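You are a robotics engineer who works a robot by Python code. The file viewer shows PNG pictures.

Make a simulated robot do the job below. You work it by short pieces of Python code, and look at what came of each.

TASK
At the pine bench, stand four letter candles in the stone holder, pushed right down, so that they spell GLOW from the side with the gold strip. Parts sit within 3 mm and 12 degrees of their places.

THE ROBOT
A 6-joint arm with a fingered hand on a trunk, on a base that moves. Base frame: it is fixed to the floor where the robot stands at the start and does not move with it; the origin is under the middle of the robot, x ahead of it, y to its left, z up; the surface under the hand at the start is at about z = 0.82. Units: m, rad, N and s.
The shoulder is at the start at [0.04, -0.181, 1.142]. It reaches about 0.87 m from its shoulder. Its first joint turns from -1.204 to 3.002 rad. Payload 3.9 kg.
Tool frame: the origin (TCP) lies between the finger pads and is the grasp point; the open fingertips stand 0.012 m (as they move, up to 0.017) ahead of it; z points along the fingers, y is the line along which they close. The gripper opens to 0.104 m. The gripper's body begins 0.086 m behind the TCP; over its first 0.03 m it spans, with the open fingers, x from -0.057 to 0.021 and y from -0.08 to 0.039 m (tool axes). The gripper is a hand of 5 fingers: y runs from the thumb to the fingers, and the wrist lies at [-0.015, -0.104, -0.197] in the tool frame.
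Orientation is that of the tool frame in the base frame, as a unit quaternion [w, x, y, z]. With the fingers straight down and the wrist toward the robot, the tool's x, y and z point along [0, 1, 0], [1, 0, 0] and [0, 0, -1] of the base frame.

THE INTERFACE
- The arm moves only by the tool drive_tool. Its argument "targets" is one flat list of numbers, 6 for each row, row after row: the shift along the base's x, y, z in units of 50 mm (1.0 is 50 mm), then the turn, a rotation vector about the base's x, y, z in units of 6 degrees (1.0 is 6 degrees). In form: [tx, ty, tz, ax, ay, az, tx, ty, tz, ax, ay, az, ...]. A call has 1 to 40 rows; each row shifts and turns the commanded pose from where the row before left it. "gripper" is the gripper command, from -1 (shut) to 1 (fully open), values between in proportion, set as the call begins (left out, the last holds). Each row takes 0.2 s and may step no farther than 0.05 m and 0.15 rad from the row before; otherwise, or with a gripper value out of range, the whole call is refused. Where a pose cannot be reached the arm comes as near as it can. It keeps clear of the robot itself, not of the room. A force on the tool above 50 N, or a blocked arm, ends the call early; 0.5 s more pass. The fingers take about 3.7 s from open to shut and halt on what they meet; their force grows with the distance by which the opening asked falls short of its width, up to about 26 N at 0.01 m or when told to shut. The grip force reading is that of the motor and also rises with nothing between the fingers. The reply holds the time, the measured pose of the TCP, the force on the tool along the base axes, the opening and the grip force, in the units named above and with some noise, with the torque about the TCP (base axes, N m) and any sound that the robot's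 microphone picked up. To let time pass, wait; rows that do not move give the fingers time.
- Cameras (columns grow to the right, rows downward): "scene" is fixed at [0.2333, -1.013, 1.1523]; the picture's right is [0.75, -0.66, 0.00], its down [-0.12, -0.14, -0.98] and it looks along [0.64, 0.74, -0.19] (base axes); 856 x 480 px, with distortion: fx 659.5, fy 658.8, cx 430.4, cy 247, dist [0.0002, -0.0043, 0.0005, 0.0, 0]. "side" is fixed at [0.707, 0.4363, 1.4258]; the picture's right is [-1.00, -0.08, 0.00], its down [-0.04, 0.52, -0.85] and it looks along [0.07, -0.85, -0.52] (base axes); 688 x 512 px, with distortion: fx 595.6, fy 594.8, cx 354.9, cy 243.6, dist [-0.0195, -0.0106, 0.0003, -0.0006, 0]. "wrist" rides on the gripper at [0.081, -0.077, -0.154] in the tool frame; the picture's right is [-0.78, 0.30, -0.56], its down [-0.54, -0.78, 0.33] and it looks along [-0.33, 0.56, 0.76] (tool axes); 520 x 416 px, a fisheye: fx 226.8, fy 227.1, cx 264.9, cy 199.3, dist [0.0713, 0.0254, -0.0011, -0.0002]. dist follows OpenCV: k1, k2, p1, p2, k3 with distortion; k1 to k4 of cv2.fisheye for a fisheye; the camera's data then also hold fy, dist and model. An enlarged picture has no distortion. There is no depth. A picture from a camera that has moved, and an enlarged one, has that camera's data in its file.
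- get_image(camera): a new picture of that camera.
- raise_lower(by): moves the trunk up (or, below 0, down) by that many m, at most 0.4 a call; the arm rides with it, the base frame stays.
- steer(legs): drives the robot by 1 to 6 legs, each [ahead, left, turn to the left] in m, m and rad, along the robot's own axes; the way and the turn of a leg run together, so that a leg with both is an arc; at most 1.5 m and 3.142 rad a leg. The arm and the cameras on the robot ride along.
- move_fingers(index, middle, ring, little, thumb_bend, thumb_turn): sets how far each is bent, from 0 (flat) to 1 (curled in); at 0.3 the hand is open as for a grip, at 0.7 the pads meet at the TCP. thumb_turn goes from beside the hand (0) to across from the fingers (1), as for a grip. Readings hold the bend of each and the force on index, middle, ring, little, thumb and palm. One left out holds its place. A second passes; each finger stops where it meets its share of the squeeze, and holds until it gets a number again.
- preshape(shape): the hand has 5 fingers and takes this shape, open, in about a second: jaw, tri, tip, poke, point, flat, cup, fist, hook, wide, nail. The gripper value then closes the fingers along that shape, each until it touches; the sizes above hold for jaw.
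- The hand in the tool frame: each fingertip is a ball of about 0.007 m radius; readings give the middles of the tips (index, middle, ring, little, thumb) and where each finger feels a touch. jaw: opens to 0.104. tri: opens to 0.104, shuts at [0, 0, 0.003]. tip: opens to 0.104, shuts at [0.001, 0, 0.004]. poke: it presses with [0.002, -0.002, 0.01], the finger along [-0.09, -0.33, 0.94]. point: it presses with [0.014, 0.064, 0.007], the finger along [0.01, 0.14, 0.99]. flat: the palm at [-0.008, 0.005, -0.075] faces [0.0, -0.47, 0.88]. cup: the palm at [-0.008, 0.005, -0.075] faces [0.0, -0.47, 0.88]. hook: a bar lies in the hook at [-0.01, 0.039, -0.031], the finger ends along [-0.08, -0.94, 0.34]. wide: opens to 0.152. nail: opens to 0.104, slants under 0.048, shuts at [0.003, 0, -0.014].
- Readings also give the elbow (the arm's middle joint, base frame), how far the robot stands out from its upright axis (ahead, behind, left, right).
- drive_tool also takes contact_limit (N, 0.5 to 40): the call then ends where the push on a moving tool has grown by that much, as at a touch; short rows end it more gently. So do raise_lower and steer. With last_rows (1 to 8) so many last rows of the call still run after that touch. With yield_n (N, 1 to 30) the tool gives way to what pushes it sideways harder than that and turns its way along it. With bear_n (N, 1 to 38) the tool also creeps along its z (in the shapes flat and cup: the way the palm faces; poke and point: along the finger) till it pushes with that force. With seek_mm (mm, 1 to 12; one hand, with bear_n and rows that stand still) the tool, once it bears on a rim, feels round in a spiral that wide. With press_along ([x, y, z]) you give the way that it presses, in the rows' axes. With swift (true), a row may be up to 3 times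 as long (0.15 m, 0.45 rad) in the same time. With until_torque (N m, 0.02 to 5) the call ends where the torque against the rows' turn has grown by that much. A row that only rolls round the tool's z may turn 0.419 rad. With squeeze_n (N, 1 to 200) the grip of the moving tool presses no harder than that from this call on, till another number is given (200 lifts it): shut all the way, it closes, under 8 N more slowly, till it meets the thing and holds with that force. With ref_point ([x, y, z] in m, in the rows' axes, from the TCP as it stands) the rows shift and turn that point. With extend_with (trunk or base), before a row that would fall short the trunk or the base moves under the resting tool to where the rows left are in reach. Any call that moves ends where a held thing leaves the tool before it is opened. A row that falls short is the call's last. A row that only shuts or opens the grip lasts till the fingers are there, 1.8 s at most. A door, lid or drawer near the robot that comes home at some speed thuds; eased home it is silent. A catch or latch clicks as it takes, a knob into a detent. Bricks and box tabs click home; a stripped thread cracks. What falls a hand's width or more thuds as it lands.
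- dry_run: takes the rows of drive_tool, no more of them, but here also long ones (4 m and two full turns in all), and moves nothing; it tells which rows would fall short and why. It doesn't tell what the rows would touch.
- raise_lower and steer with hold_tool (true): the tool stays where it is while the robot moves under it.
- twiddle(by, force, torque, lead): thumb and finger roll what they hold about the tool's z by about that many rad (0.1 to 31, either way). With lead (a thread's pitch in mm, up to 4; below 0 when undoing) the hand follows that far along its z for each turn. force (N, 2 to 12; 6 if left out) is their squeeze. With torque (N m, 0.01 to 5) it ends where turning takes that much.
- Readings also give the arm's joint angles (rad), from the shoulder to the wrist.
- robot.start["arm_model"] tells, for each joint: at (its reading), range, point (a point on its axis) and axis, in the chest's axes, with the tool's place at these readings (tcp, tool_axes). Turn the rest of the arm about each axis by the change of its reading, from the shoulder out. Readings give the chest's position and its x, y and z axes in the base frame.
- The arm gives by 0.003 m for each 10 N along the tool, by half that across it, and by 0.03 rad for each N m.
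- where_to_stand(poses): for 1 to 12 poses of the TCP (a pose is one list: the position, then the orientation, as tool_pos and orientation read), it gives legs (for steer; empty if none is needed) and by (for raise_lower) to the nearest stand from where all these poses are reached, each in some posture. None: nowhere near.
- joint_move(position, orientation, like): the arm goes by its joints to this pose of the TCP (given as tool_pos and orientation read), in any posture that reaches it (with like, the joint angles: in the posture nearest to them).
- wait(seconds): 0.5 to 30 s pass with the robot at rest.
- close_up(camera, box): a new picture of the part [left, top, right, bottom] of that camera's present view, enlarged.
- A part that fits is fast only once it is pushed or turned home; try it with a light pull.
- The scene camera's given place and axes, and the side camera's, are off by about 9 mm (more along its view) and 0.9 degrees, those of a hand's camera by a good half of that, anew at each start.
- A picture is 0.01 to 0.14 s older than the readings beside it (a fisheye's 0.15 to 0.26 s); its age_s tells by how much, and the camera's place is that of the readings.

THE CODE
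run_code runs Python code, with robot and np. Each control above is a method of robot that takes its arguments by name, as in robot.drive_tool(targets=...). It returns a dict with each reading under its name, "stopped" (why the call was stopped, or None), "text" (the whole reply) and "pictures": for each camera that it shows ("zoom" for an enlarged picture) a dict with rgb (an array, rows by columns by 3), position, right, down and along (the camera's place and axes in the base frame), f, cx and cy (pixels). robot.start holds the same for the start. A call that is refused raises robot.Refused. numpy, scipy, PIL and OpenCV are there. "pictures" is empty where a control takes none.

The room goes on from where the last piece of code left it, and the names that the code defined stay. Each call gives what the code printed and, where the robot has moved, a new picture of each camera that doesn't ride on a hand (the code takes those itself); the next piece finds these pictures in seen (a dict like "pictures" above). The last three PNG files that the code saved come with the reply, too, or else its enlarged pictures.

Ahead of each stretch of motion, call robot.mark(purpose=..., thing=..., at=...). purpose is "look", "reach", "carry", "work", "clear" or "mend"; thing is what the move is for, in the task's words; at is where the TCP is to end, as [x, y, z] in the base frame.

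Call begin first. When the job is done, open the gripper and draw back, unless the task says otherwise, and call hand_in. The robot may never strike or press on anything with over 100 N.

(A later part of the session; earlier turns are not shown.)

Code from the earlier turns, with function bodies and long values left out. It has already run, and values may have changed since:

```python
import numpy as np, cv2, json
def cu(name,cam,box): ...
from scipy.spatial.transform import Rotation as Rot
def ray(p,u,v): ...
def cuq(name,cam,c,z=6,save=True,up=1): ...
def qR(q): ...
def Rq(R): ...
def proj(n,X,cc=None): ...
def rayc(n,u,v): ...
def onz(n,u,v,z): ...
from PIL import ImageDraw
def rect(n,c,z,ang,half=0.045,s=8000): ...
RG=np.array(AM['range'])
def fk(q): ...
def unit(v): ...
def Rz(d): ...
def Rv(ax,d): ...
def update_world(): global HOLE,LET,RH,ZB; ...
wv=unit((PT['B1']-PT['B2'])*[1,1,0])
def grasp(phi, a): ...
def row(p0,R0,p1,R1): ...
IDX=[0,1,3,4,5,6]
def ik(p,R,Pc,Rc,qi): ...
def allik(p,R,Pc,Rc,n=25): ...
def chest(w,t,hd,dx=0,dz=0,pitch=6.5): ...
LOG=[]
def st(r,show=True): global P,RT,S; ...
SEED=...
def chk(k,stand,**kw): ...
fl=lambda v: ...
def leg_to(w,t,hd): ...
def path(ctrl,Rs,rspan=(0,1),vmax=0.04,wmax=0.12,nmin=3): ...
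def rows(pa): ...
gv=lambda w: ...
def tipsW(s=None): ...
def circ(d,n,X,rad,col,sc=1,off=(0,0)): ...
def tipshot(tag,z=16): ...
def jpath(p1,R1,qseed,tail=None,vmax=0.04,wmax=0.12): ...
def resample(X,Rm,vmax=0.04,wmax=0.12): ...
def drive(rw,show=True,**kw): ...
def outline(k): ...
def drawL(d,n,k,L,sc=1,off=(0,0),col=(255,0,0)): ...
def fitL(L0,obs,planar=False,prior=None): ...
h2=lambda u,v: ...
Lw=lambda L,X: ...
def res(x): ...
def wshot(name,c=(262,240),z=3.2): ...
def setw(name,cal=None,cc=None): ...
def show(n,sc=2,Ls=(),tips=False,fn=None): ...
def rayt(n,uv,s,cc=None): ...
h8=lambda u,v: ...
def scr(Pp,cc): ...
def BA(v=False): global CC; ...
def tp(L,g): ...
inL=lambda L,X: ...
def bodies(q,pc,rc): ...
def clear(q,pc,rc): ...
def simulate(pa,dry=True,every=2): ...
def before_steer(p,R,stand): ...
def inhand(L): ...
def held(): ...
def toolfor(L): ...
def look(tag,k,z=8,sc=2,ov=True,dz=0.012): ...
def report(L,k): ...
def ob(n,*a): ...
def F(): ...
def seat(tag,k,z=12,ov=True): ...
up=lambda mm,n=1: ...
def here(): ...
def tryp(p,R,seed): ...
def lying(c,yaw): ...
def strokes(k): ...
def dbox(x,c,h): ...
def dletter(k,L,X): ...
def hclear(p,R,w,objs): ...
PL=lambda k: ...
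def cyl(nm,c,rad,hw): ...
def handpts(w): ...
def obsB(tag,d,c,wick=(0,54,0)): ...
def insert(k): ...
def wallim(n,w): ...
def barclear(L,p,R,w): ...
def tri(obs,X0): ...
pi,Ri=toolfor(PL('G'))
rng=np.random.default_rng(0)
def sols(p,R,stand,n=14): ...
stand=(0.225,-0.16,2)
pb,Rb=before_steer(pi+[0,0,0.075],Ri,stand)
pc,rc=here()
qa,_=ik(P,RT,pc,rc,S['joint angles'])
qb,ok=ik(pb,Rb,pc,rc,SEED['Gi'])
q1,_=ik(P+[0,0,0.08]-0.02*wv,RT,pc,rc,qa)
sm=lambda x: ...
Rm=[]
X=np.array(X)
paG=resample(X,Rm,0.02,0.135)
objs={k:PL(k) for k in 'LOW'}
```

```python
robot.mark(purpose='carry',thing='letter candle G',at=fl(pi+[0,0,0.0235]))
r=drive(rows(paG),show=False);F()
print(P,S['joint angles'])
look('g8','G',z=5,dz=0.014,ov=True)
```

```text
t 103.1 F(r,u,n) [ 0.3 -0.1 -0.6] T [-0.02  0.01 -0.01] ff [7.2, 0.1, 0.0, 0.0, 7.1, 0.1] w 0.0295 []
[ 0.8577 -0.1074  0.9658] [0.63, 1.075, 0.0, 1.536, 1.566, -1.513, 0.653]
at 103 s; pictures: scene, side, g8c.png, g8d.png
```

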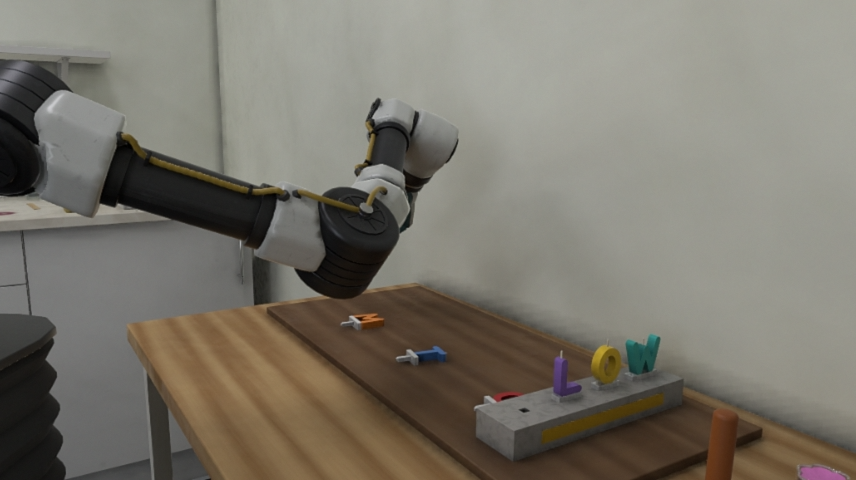

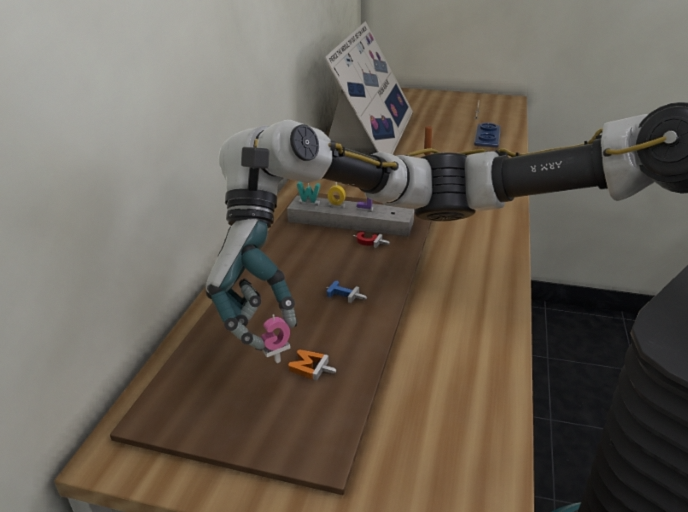

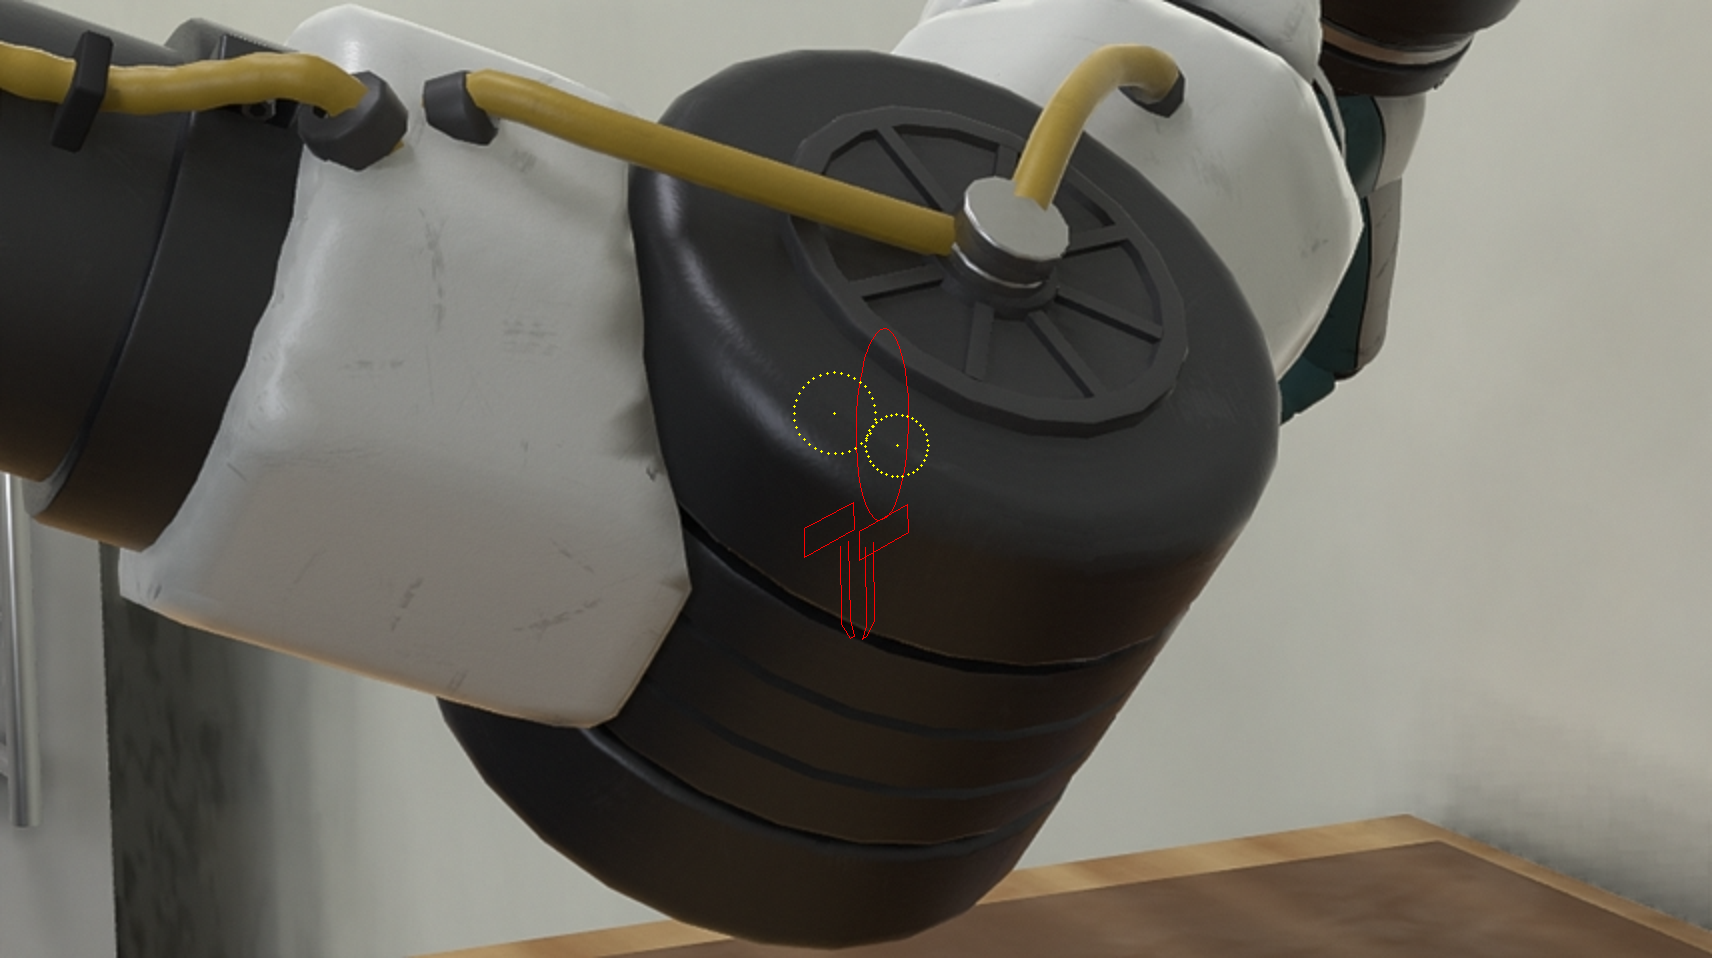

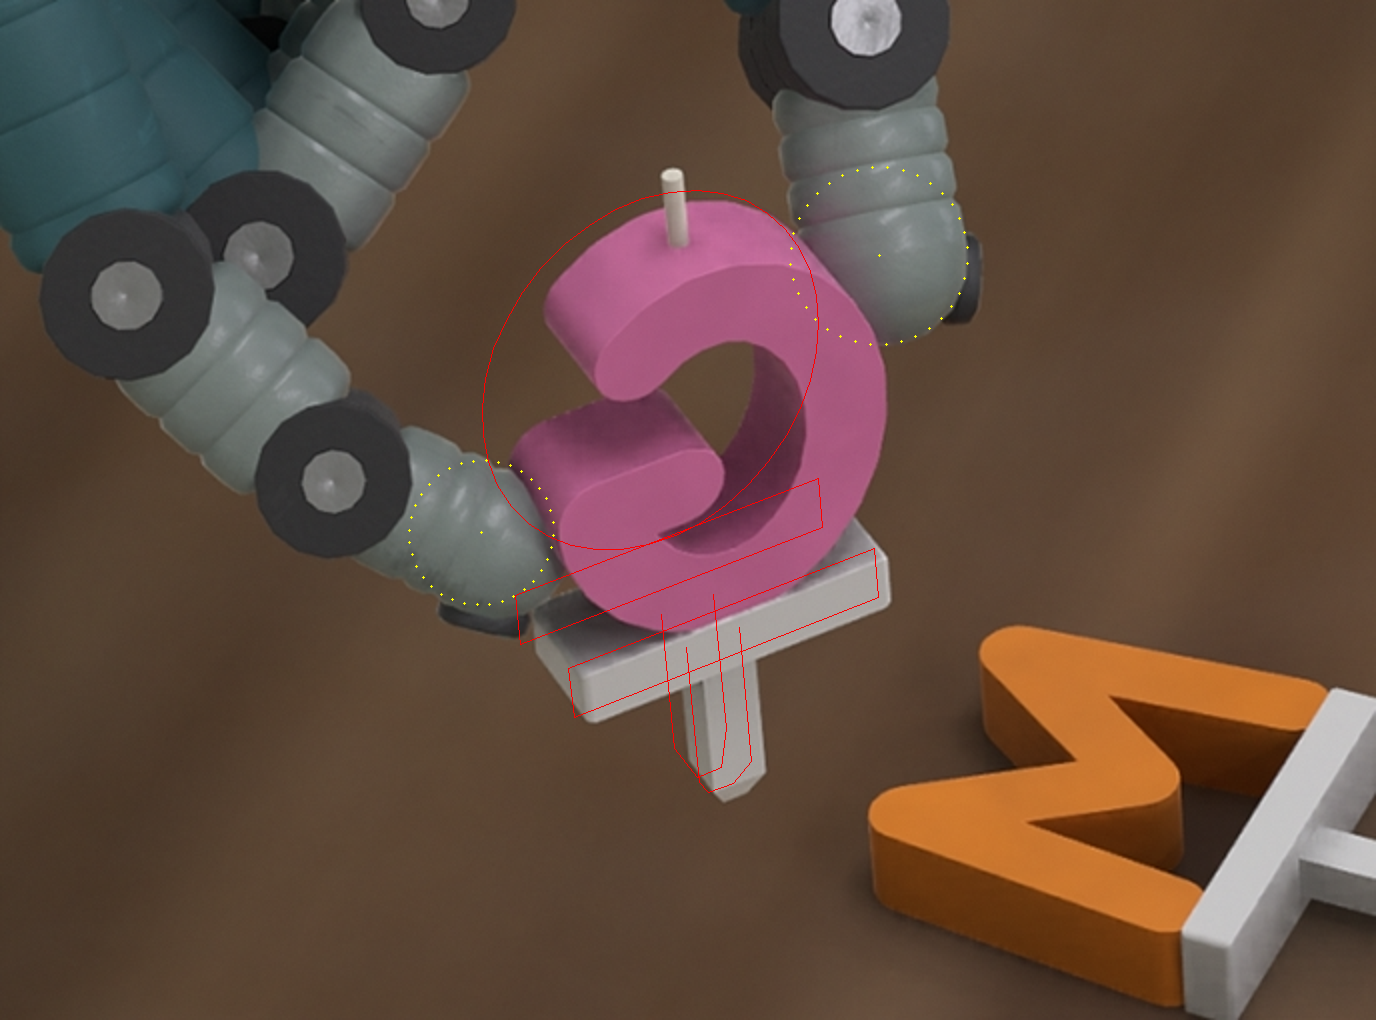

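```python
robot.mark(purpose='carry',thing='letter candle G',at=fl(pi+[0,0,0.0235]))
r=st(robot.steer(legs=leg_to(*stand)),False);print(r['stopped'],S['robot x, y, heading'],S['joint angles']);F()
report(held(),'G')
look('g9','G',z=7,dz=0.014,ov=False)
```

```text
None [0.1956, -0.1973, 0.031] [0.632, 1.075, 0.0, 1.536, 1.566, -1.513, 0.651]
t 105.6 F(r,u,n) [ 0.9  0.5 -0. ] T [-0.03  0.01  0.02] ff [7.2, 0.0, 0.0, 0.0, 7.2, 0.0] w 0.0295 []
letter rel. to its place (r,u,n mm): [-2.19 76.54  0.97] peg tip [-2.11 56.54  0.91] rot deg [ 0.17 -0.55  0.22]
at 106 s; pictures: scene, side, g9c.png, g9d.png
```

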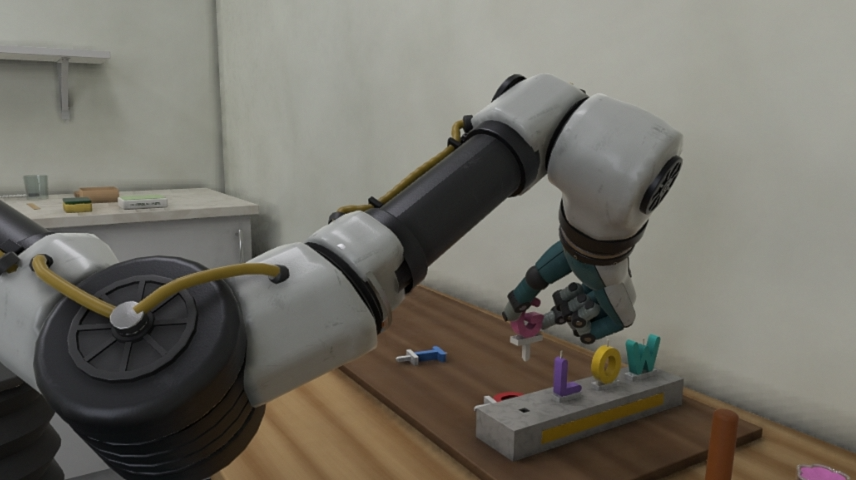

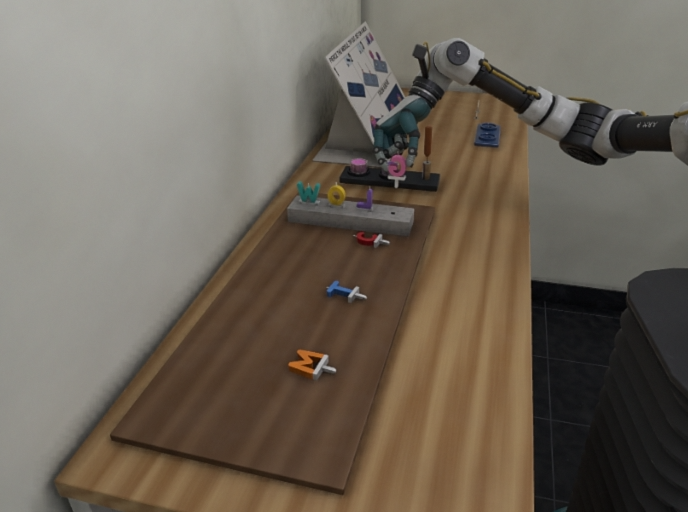

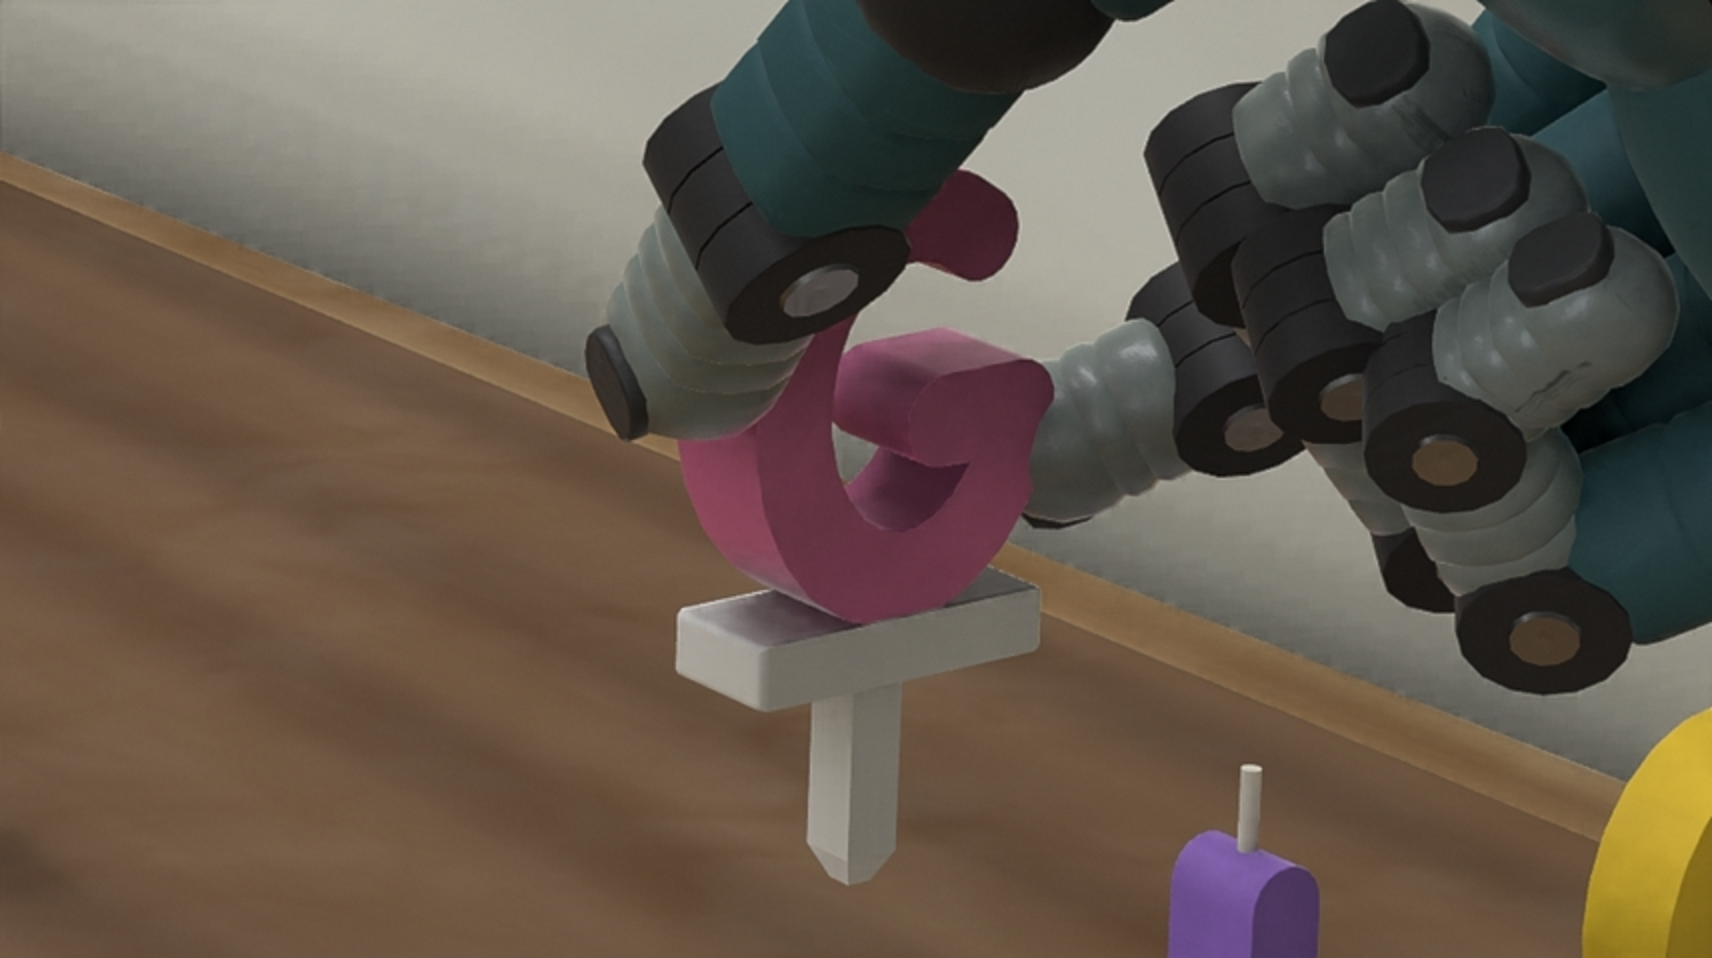

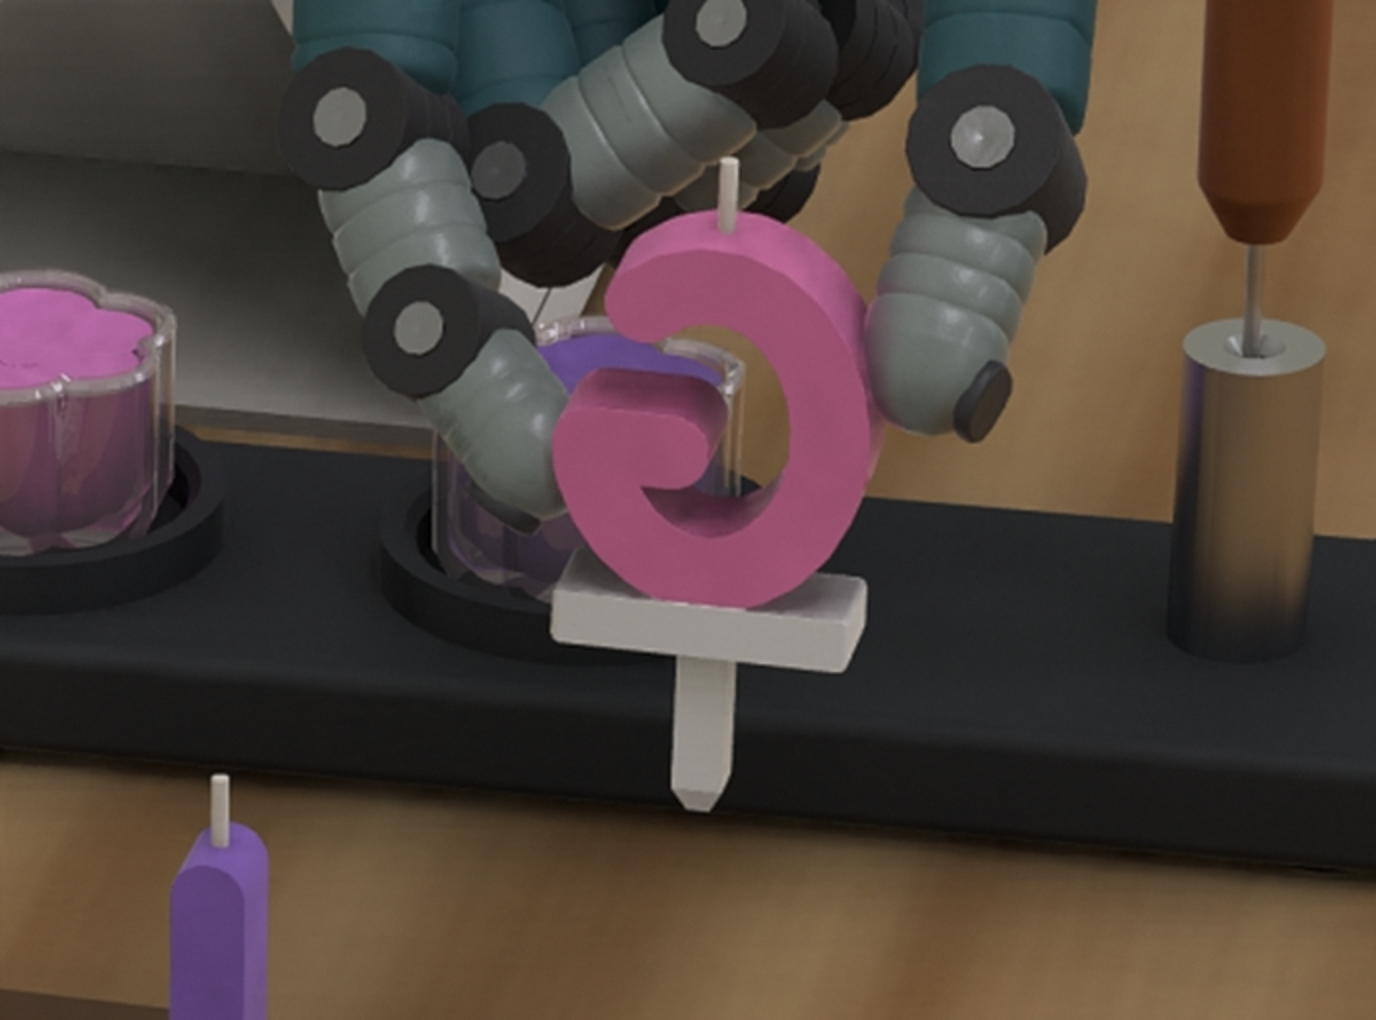

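```python
o=obsB('g9',[(550,640),(553,592),(847,672),(851,623),(697,810),(730,160)],[(1039,650),(1041,587),(762,714),(764,649),(675,672),(854,880)])
Lg=fitL(held(),o);IH=inhand(Lg);report(Lg,'G')
xw,rw_=tri([('g9d',(220,777)),('g9c',(1251,768))],Lw(PL('L'),(-10,54,0)));print('L wick top',inL(PL('L'),xw),rw_)
# finger joint discs: side sees the -x face, scene the +x face
for nm,ud,uc in (('DIP',(418,328),(1250,430)),):
    x_,r_=tri([('g9d',ud),('g9c',uc)],P);print(nm,(RT.T@(x_-P)).round(4),r_)
for dz in (0.07,0.05,0.04,0.03,0.0235,0.015,0.008,0,-0.003):
    p1,R1=toolfor((HOLE['G']+[0,0,dz],RH));print(dz,hclear(p1,R1,0.0295,{'L':PL('L'),'O':PL('O')}),tryp(p1,R1,S['joint angles']))
im=show('g9d',2,[('G',Lg)],True,fn='a');d=ImageDraw.Draw(im)
for nm,x,r in handpts(0.0295):
    if nm in('iDIP','iPIP','tDIP'):
        u=proj('g9d',P+RT@x)*2;d.ellipse([u[0]-2,u[1]-2,u[0]+2,u[1]+2],fill=(0,255,255))
im.save('a.png')
im=show('g9c',2,[('G',Lg)],True,fn='b');d=ImageDraw.Draw(im)
for nm,x,r in handpts(0.0295):
    if nm in('iDIP','iPIP','tDIP'):
        u=proj('g9c',P+RT@x)*2;d.ellipse([u[0]-2,u[1]-2,u[0]+2,u[1]+2],fill=(0,255,255))
im.save('b.png')
```

```text
fit [-0.0028 -0.0032 -0.0015  0.0047 -0.0049  0.0125] res mm [ 0.28  0.18  0.17 -0.19 -0.25  0.13 -0.38 -0.16  0.13 -0.12  0.05  0.2   0.06  0.03  0.12 -0.14  0.1   0.07  0.12 -0.06 -0.07  0.25 -0.33 -0.17]
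letter rel. to its place (r,u,n mm): [-4.46 75.05  4.57] peg tip [-4.3  55.05  4.4 ] rot deg [0.48 0.16 0.45]
L wick top [-10.1361  54.33    -0.0417] [ 0.1422  0.2199  0.1456 -0.1697]
DIP [-0.0059  0.031  -0.0118] [  9.1878  15.8019   9.2169 -11.8082]
0.07 {'holder': (80.4, 'inail'), 'board': (112.1, 'inail'), 'L': (33.1, 'inail'), 'O': (81.9, 'mid')} ([0.67, 1.02, 1.5, 1.5, -1.55, 0.64], {'wall': (0.206, 'palm'), 'bench': (0.1, 'elbow')})
0.05 {'holder': (60.4, 'inail'), 'board': (92.1, 'inail'), 'L': (19.5, 'index'), 'O': (70.0, 'mid')} ([0.63, 1.01, 1.49, 1.5, -1.52, 0.62], {'wall': (0.206, 'palm'), 'bench': (0.095, 'elbow')})
0.04 {'holder': (50.4, 'inail'), 'board': (82.1, 'inail'), 'L': (12.9, 'index'), 'O': (65.1, 'mid')} ([0.61, 1.0, 1.49, 1.49, -1.5, 0.6], {'wall': (0.206, 'palm'), 'bench': (0.092, 'elbow')})
0.03 {'holder': (40.4, 'inail'), 'board': (72.1, 'inail'), 'L': (7.8, 'iDIP'), 'O': (60.2, 'index')} ([0.6, 1.0, 1.48, 1.49, -1.48, 0.59], {'wall': (0.206, 'palm'), 'bench': (0.089, 'elbow')})
0.0235 {'holder': (33.9, 'inail'), 'board': (65.6, 'inail'), 'L': (5.8, 'index'), 'O': (57.0, 'index')} ([0.59, 0.99, 1.48, 1.48, -1.47, 0.58], {'wall': (0.206, 'palm'), 'bench': (0.084, 'palm')})
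0.015 {'holder': (25.4, 'inail'), 'board': (57.1, 'inail'), 'L': (2.8, 'index'), 'O': (53.4, 'iPIP')} ([0.57, 0.98, 1.47, 1.48, -1.46, 0.57], {'wall': (0.206, 'palm'), 'bench': (0.076, 'palm')})
0.008 {'holder': (18.4, 'inail'), 'board': (50.1, 'inail'), 'L': (2.0, 'index'), 'O': (50.6, 'iPIP')} ([0.56, 0.98, 1.46, 1.48, -1.45, 0.55], {'wall': (0.206, 'palm'), 'bench': (0.069, 'palm')})
0 {'holder': (10.4, 'inail'), 'board': (42.1, 'inail'), 'L': (2.0, 'index'), 'O': (48.1, 'iPIP')} ([0.55, 0.97, 1.46, 1.47, -1.44, 0.54], {'wall': (0.206, 'palm'), 'bench': (0.061, 'palm')})
-0.003 {'holder': (7.4, 'inail'), 'board': (39.1, 'inail'), 'L': (2.0, 'index'), 'O': (47.3, 'iPIP')} ([0.55, 0.97, 1.45, 1.47, -1.44, 0.54], {'wall': (0.206, 'palm'), 'bench': (0.058, 'palm')})
at 106 s; pictures: a.png, b.png
```

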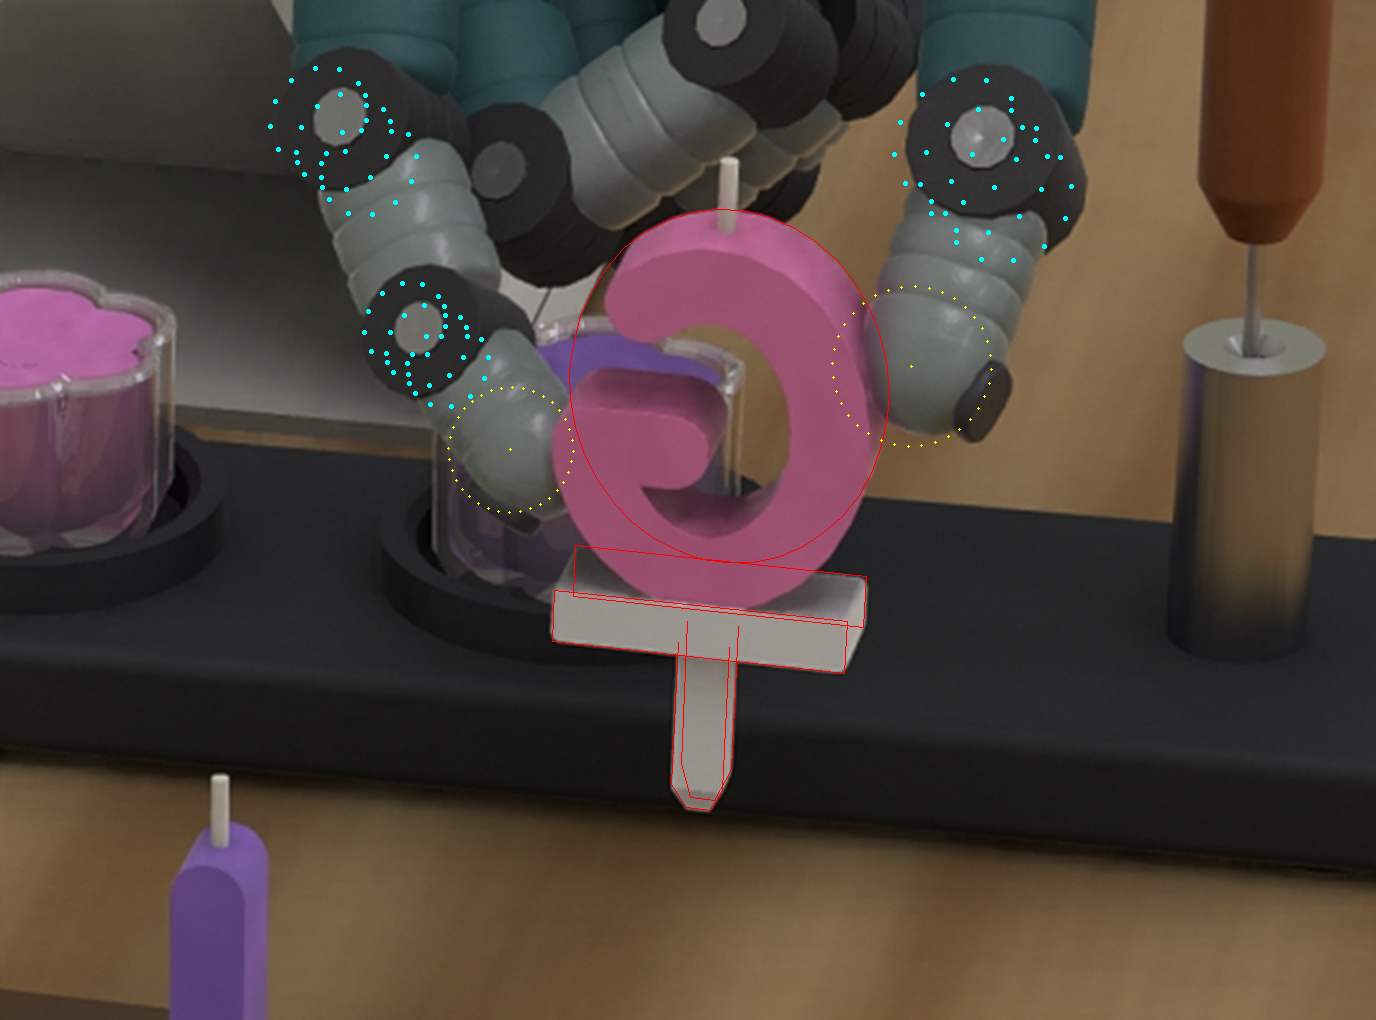

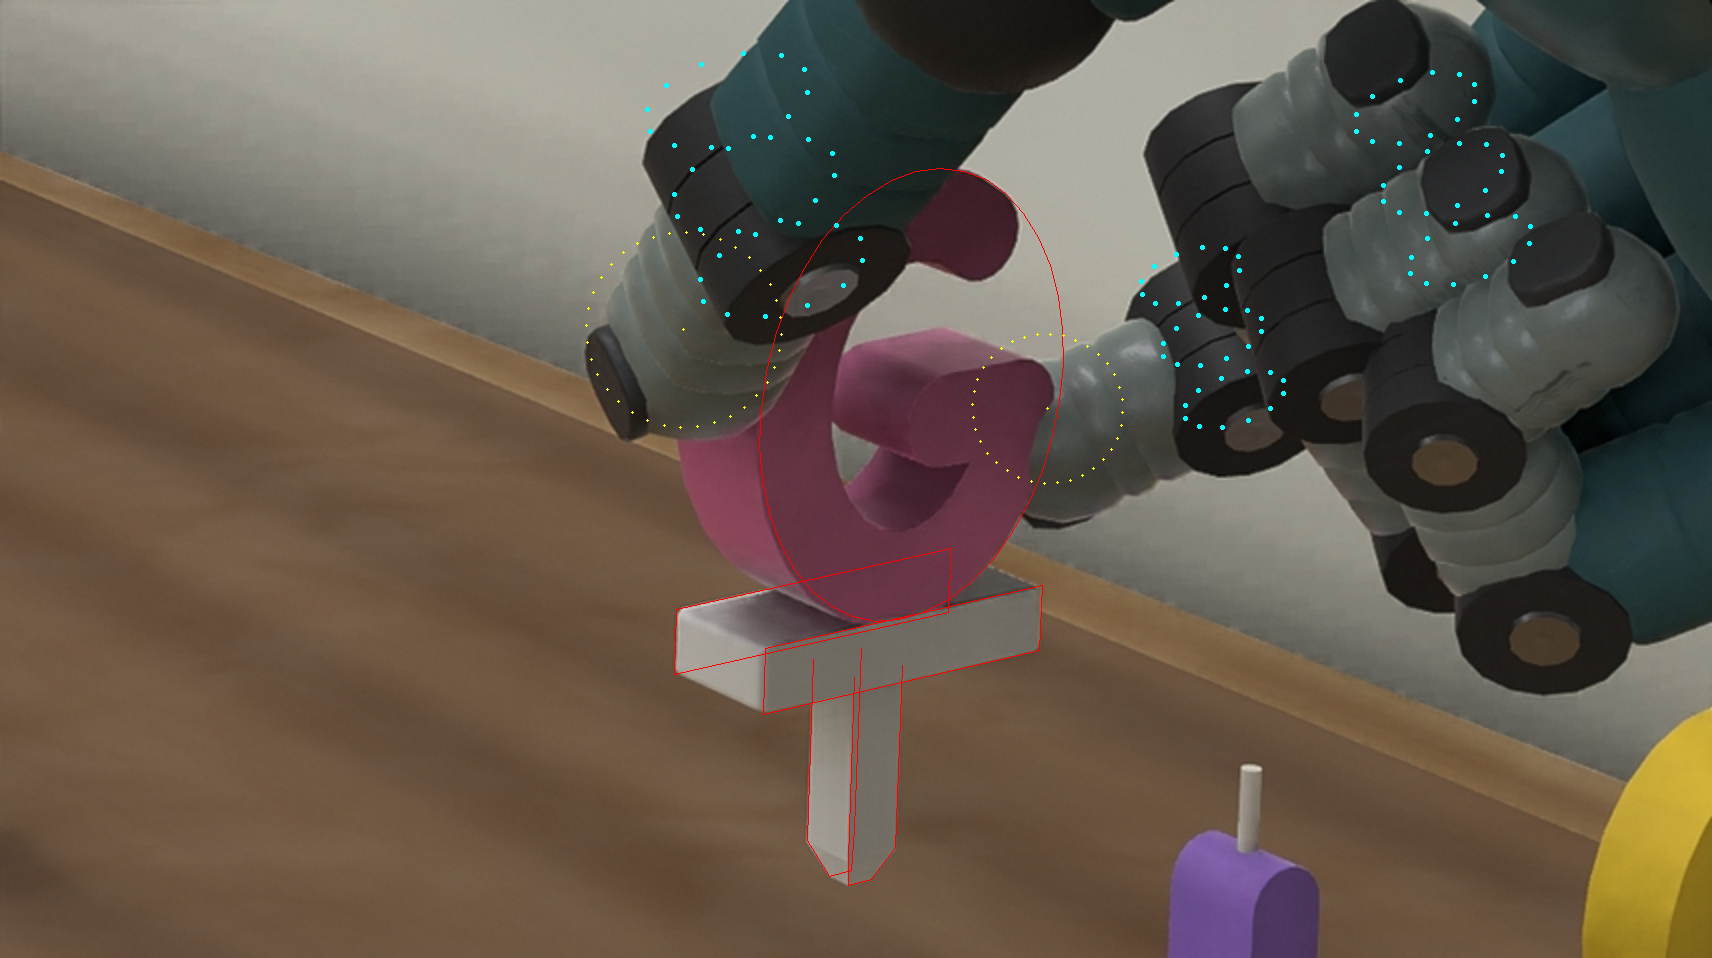

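```python
p1,R1=toolfor((HOLE['G']+[0,0,0.0240],RH))
robot.mark(purpose='carry',thing='letter candle G',at=fl(p1))
pa=path([P,p1],[RT,R1],vmax=0.014)
drive(rows(pa)+[0]*6,show=False);F();report(held(),'G')
look('g10','G',z=7,dz=0.010,ov=False)
```

```text
t 107.9 F(r,u,n) [-0.6  0.  -0.3] T [ 0.02 -0.02 -0.  ] ff [7.2, 0.1, 0.1, 0.0, 7.1, 0.1] w 0.0295 []
letter rel. to its place (r,u,n mm): [-0.46 23.25  3.56] peg tip [-0.43  3.25  3.5 ] rot deg [0.15 0.18 0.09]
at 108 s; pictures: scene, side, g10c.png, g10d.png
```

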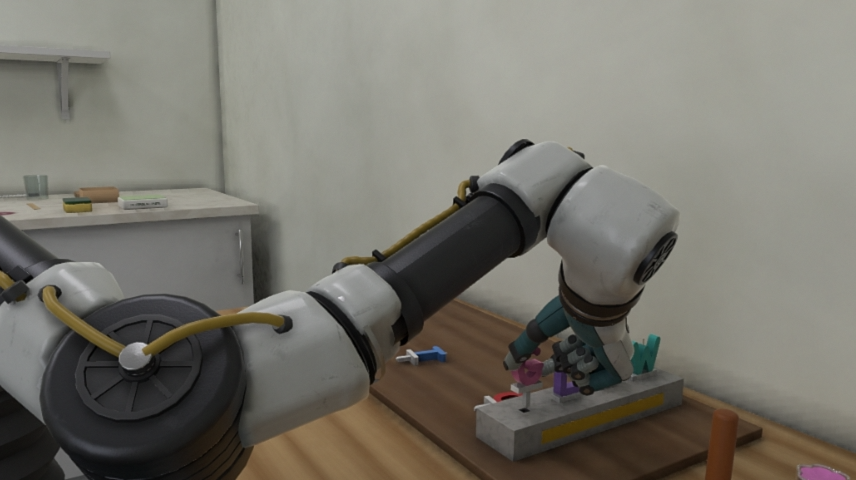

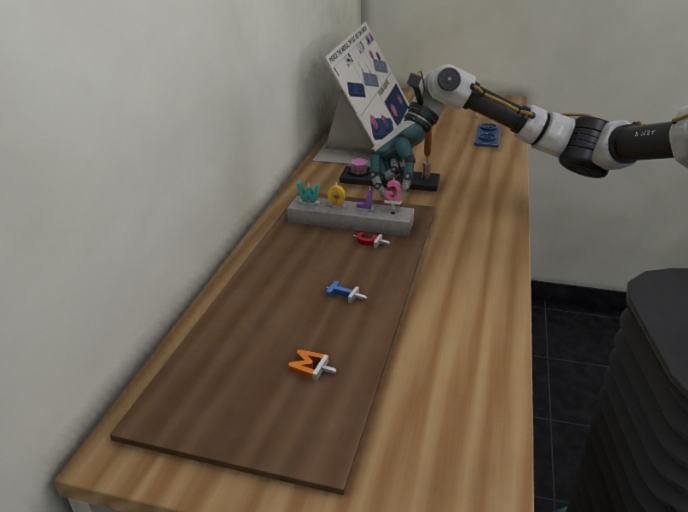

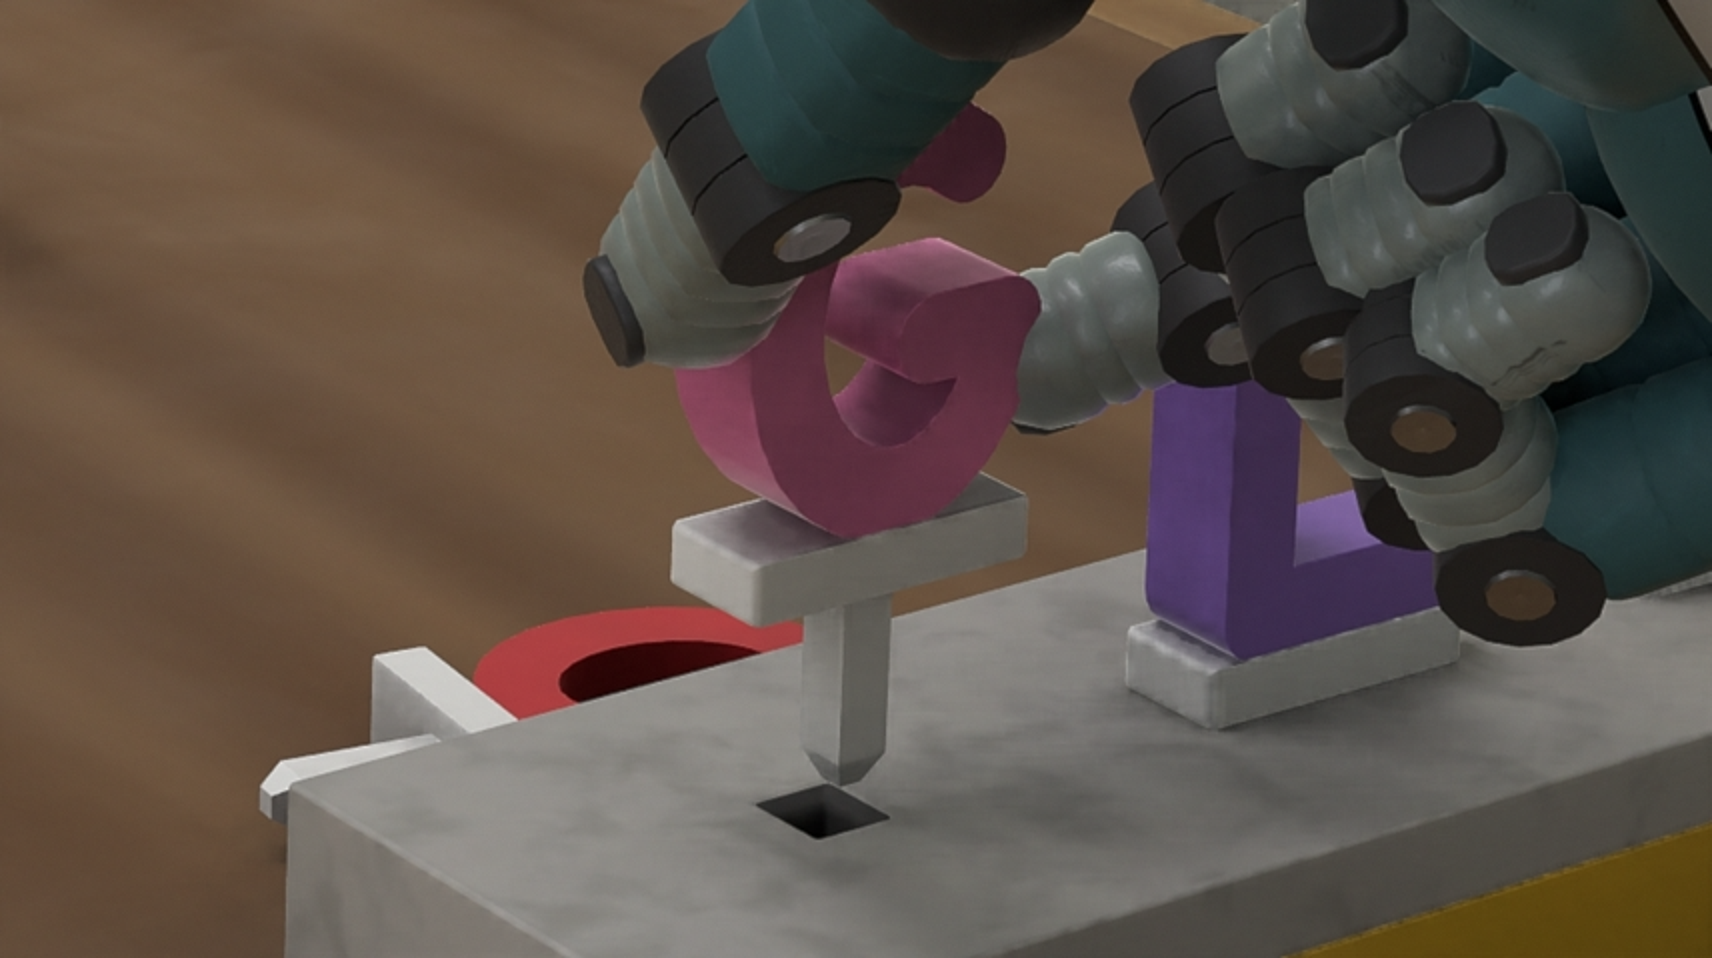

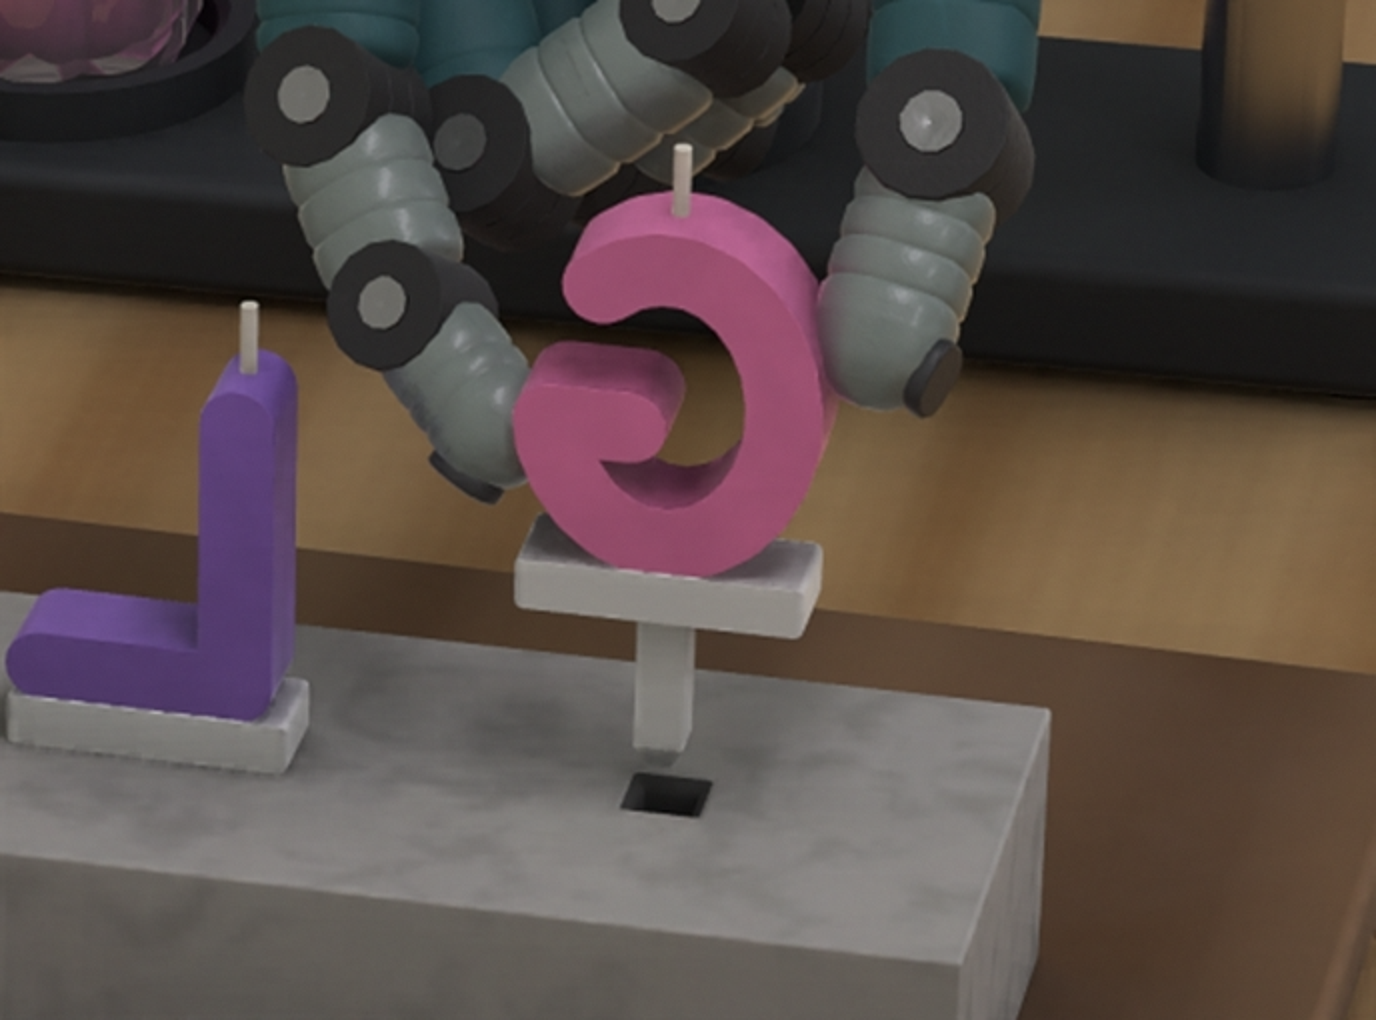

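```python
o=obsB('g10',[(514,606),(515,561),(801,640),(803,592),(660,767),(683,146)],[(1026,556),(1028,495),(755,628),(757,565),(670,582),(845,782)])
Lg=fitL(held(),o);IH=inhand(Lg);report(Lg,'G')
xh,rh=tri([('g10d',(667,795)),('g10c',(822,811.5))],HOLE['G']);print('hole',inL(PL('G'),xh),rh)
```

```text
fit [ 0.0018  0.0019  0.0002 -0.0039  0.0025 -0.0078] res mm [ 0.1   0.19  0.13 -0.24 -0.11 -0.01 -0.11 -0.14  0.   -0.13 -0.03  0.33  0.13  0.06  0.18 -0.12  0.03  0.15  0.04  0.03 -0.09  0.14 -0.31 -0.27]
letter rel. to its place (r,u,n mm): [ 0.99 23.47  1.36] peg tip [0.98 3.47 1.39] rot deg [-0.09 -0.27 -0.01]
hole [ 0.066   0.0089 -0.0684] [ 0.0284  0.034   0.0267 -0.0245]
at 108 s; pictures: none, as the robot has not moved
```

```python
insert('G');print(S['text']);seat('g11','G',z=7)
```

```text
STOPPED stopped in row 11: the force on the tool changed by as much as was asked; the commanded pose now lies on the row's line, as far along as the tool got
t 110.9 F(r,u,n) [-0.8  2.9  0.2] T [ 0.02 -0.01  0.01] ff [7.3, 0.0, 0.0, 0.1, 8.1, 0.1] w 0.0301 ["stopped in row 11: the force on the tool changed by as much as was asked; the commanded pose now lies on the row's line, as far along as the tool got"]
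letter rel. to its place (r,u,n mm): [ 0.66 -1.52 -1.16] peg tip [  0.63 -21.52  -1.15] rot deg [-0.02 -0.25 -0.09]
t: 110.9
tool_pos: [0.7254, -0.611, 0.8889]
orientation: [-0.354, 0.739, 0.544, 0.182]
contact_force: [-0.8, -0.1, 2.9]
ft_torque: [0.02, -0.01, -0.01]
grip_width: 0.0301
grip_force: 7.4
shape: tip
bend: [0.6, 1.0, 1.0, 1.0, 0.58, 1.0]
finger forces: [7.3, 0.0, 0.0, 0.1, 8.1, 0.1]
fingertips: [[0.0023, 0.02, 0.0045], [-0.0075, -0.0028, -0.0583], [-0.0251, -0.0047, -0.0653], [-0.037, -0.0055, -0.0702], [0.0013, -0.024, 0.0034]]
touch: [[0.0008, 0.0145, 0.0038], -, -, -, [0.0023, -0.0189, 0.0017]]
joint angles: [0.534, 0.984, 0.0, 1.478, 1.485, -1.426, 0.548]
elbow: [0.3511, -0.6488, 0.9891]
joints allow a turn about the tool's z of: [0.698, -1.047]
trunk travel left (down, up): [-0.251, 0.206]
robot x, y, heading: [0.1956, -0.1974, 0.033]
stands out: [0.57, 0.314, 0.294, 0.613]
chest position: [0.196, -0.1995, 1.1451]
chest axes: [[0.9932, 0.0275, -0.1133], [-0.0273, 0.9996, 0.0038], [0.1134, -0.0007, 0.9936]]
stopped in row 11: the force on the tool changed by as much as was asked; the commanded pose now lies on the row's line, as far along as the tool got
at 111 s; pictures: scene, side, g11c.png, g11d.png
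```

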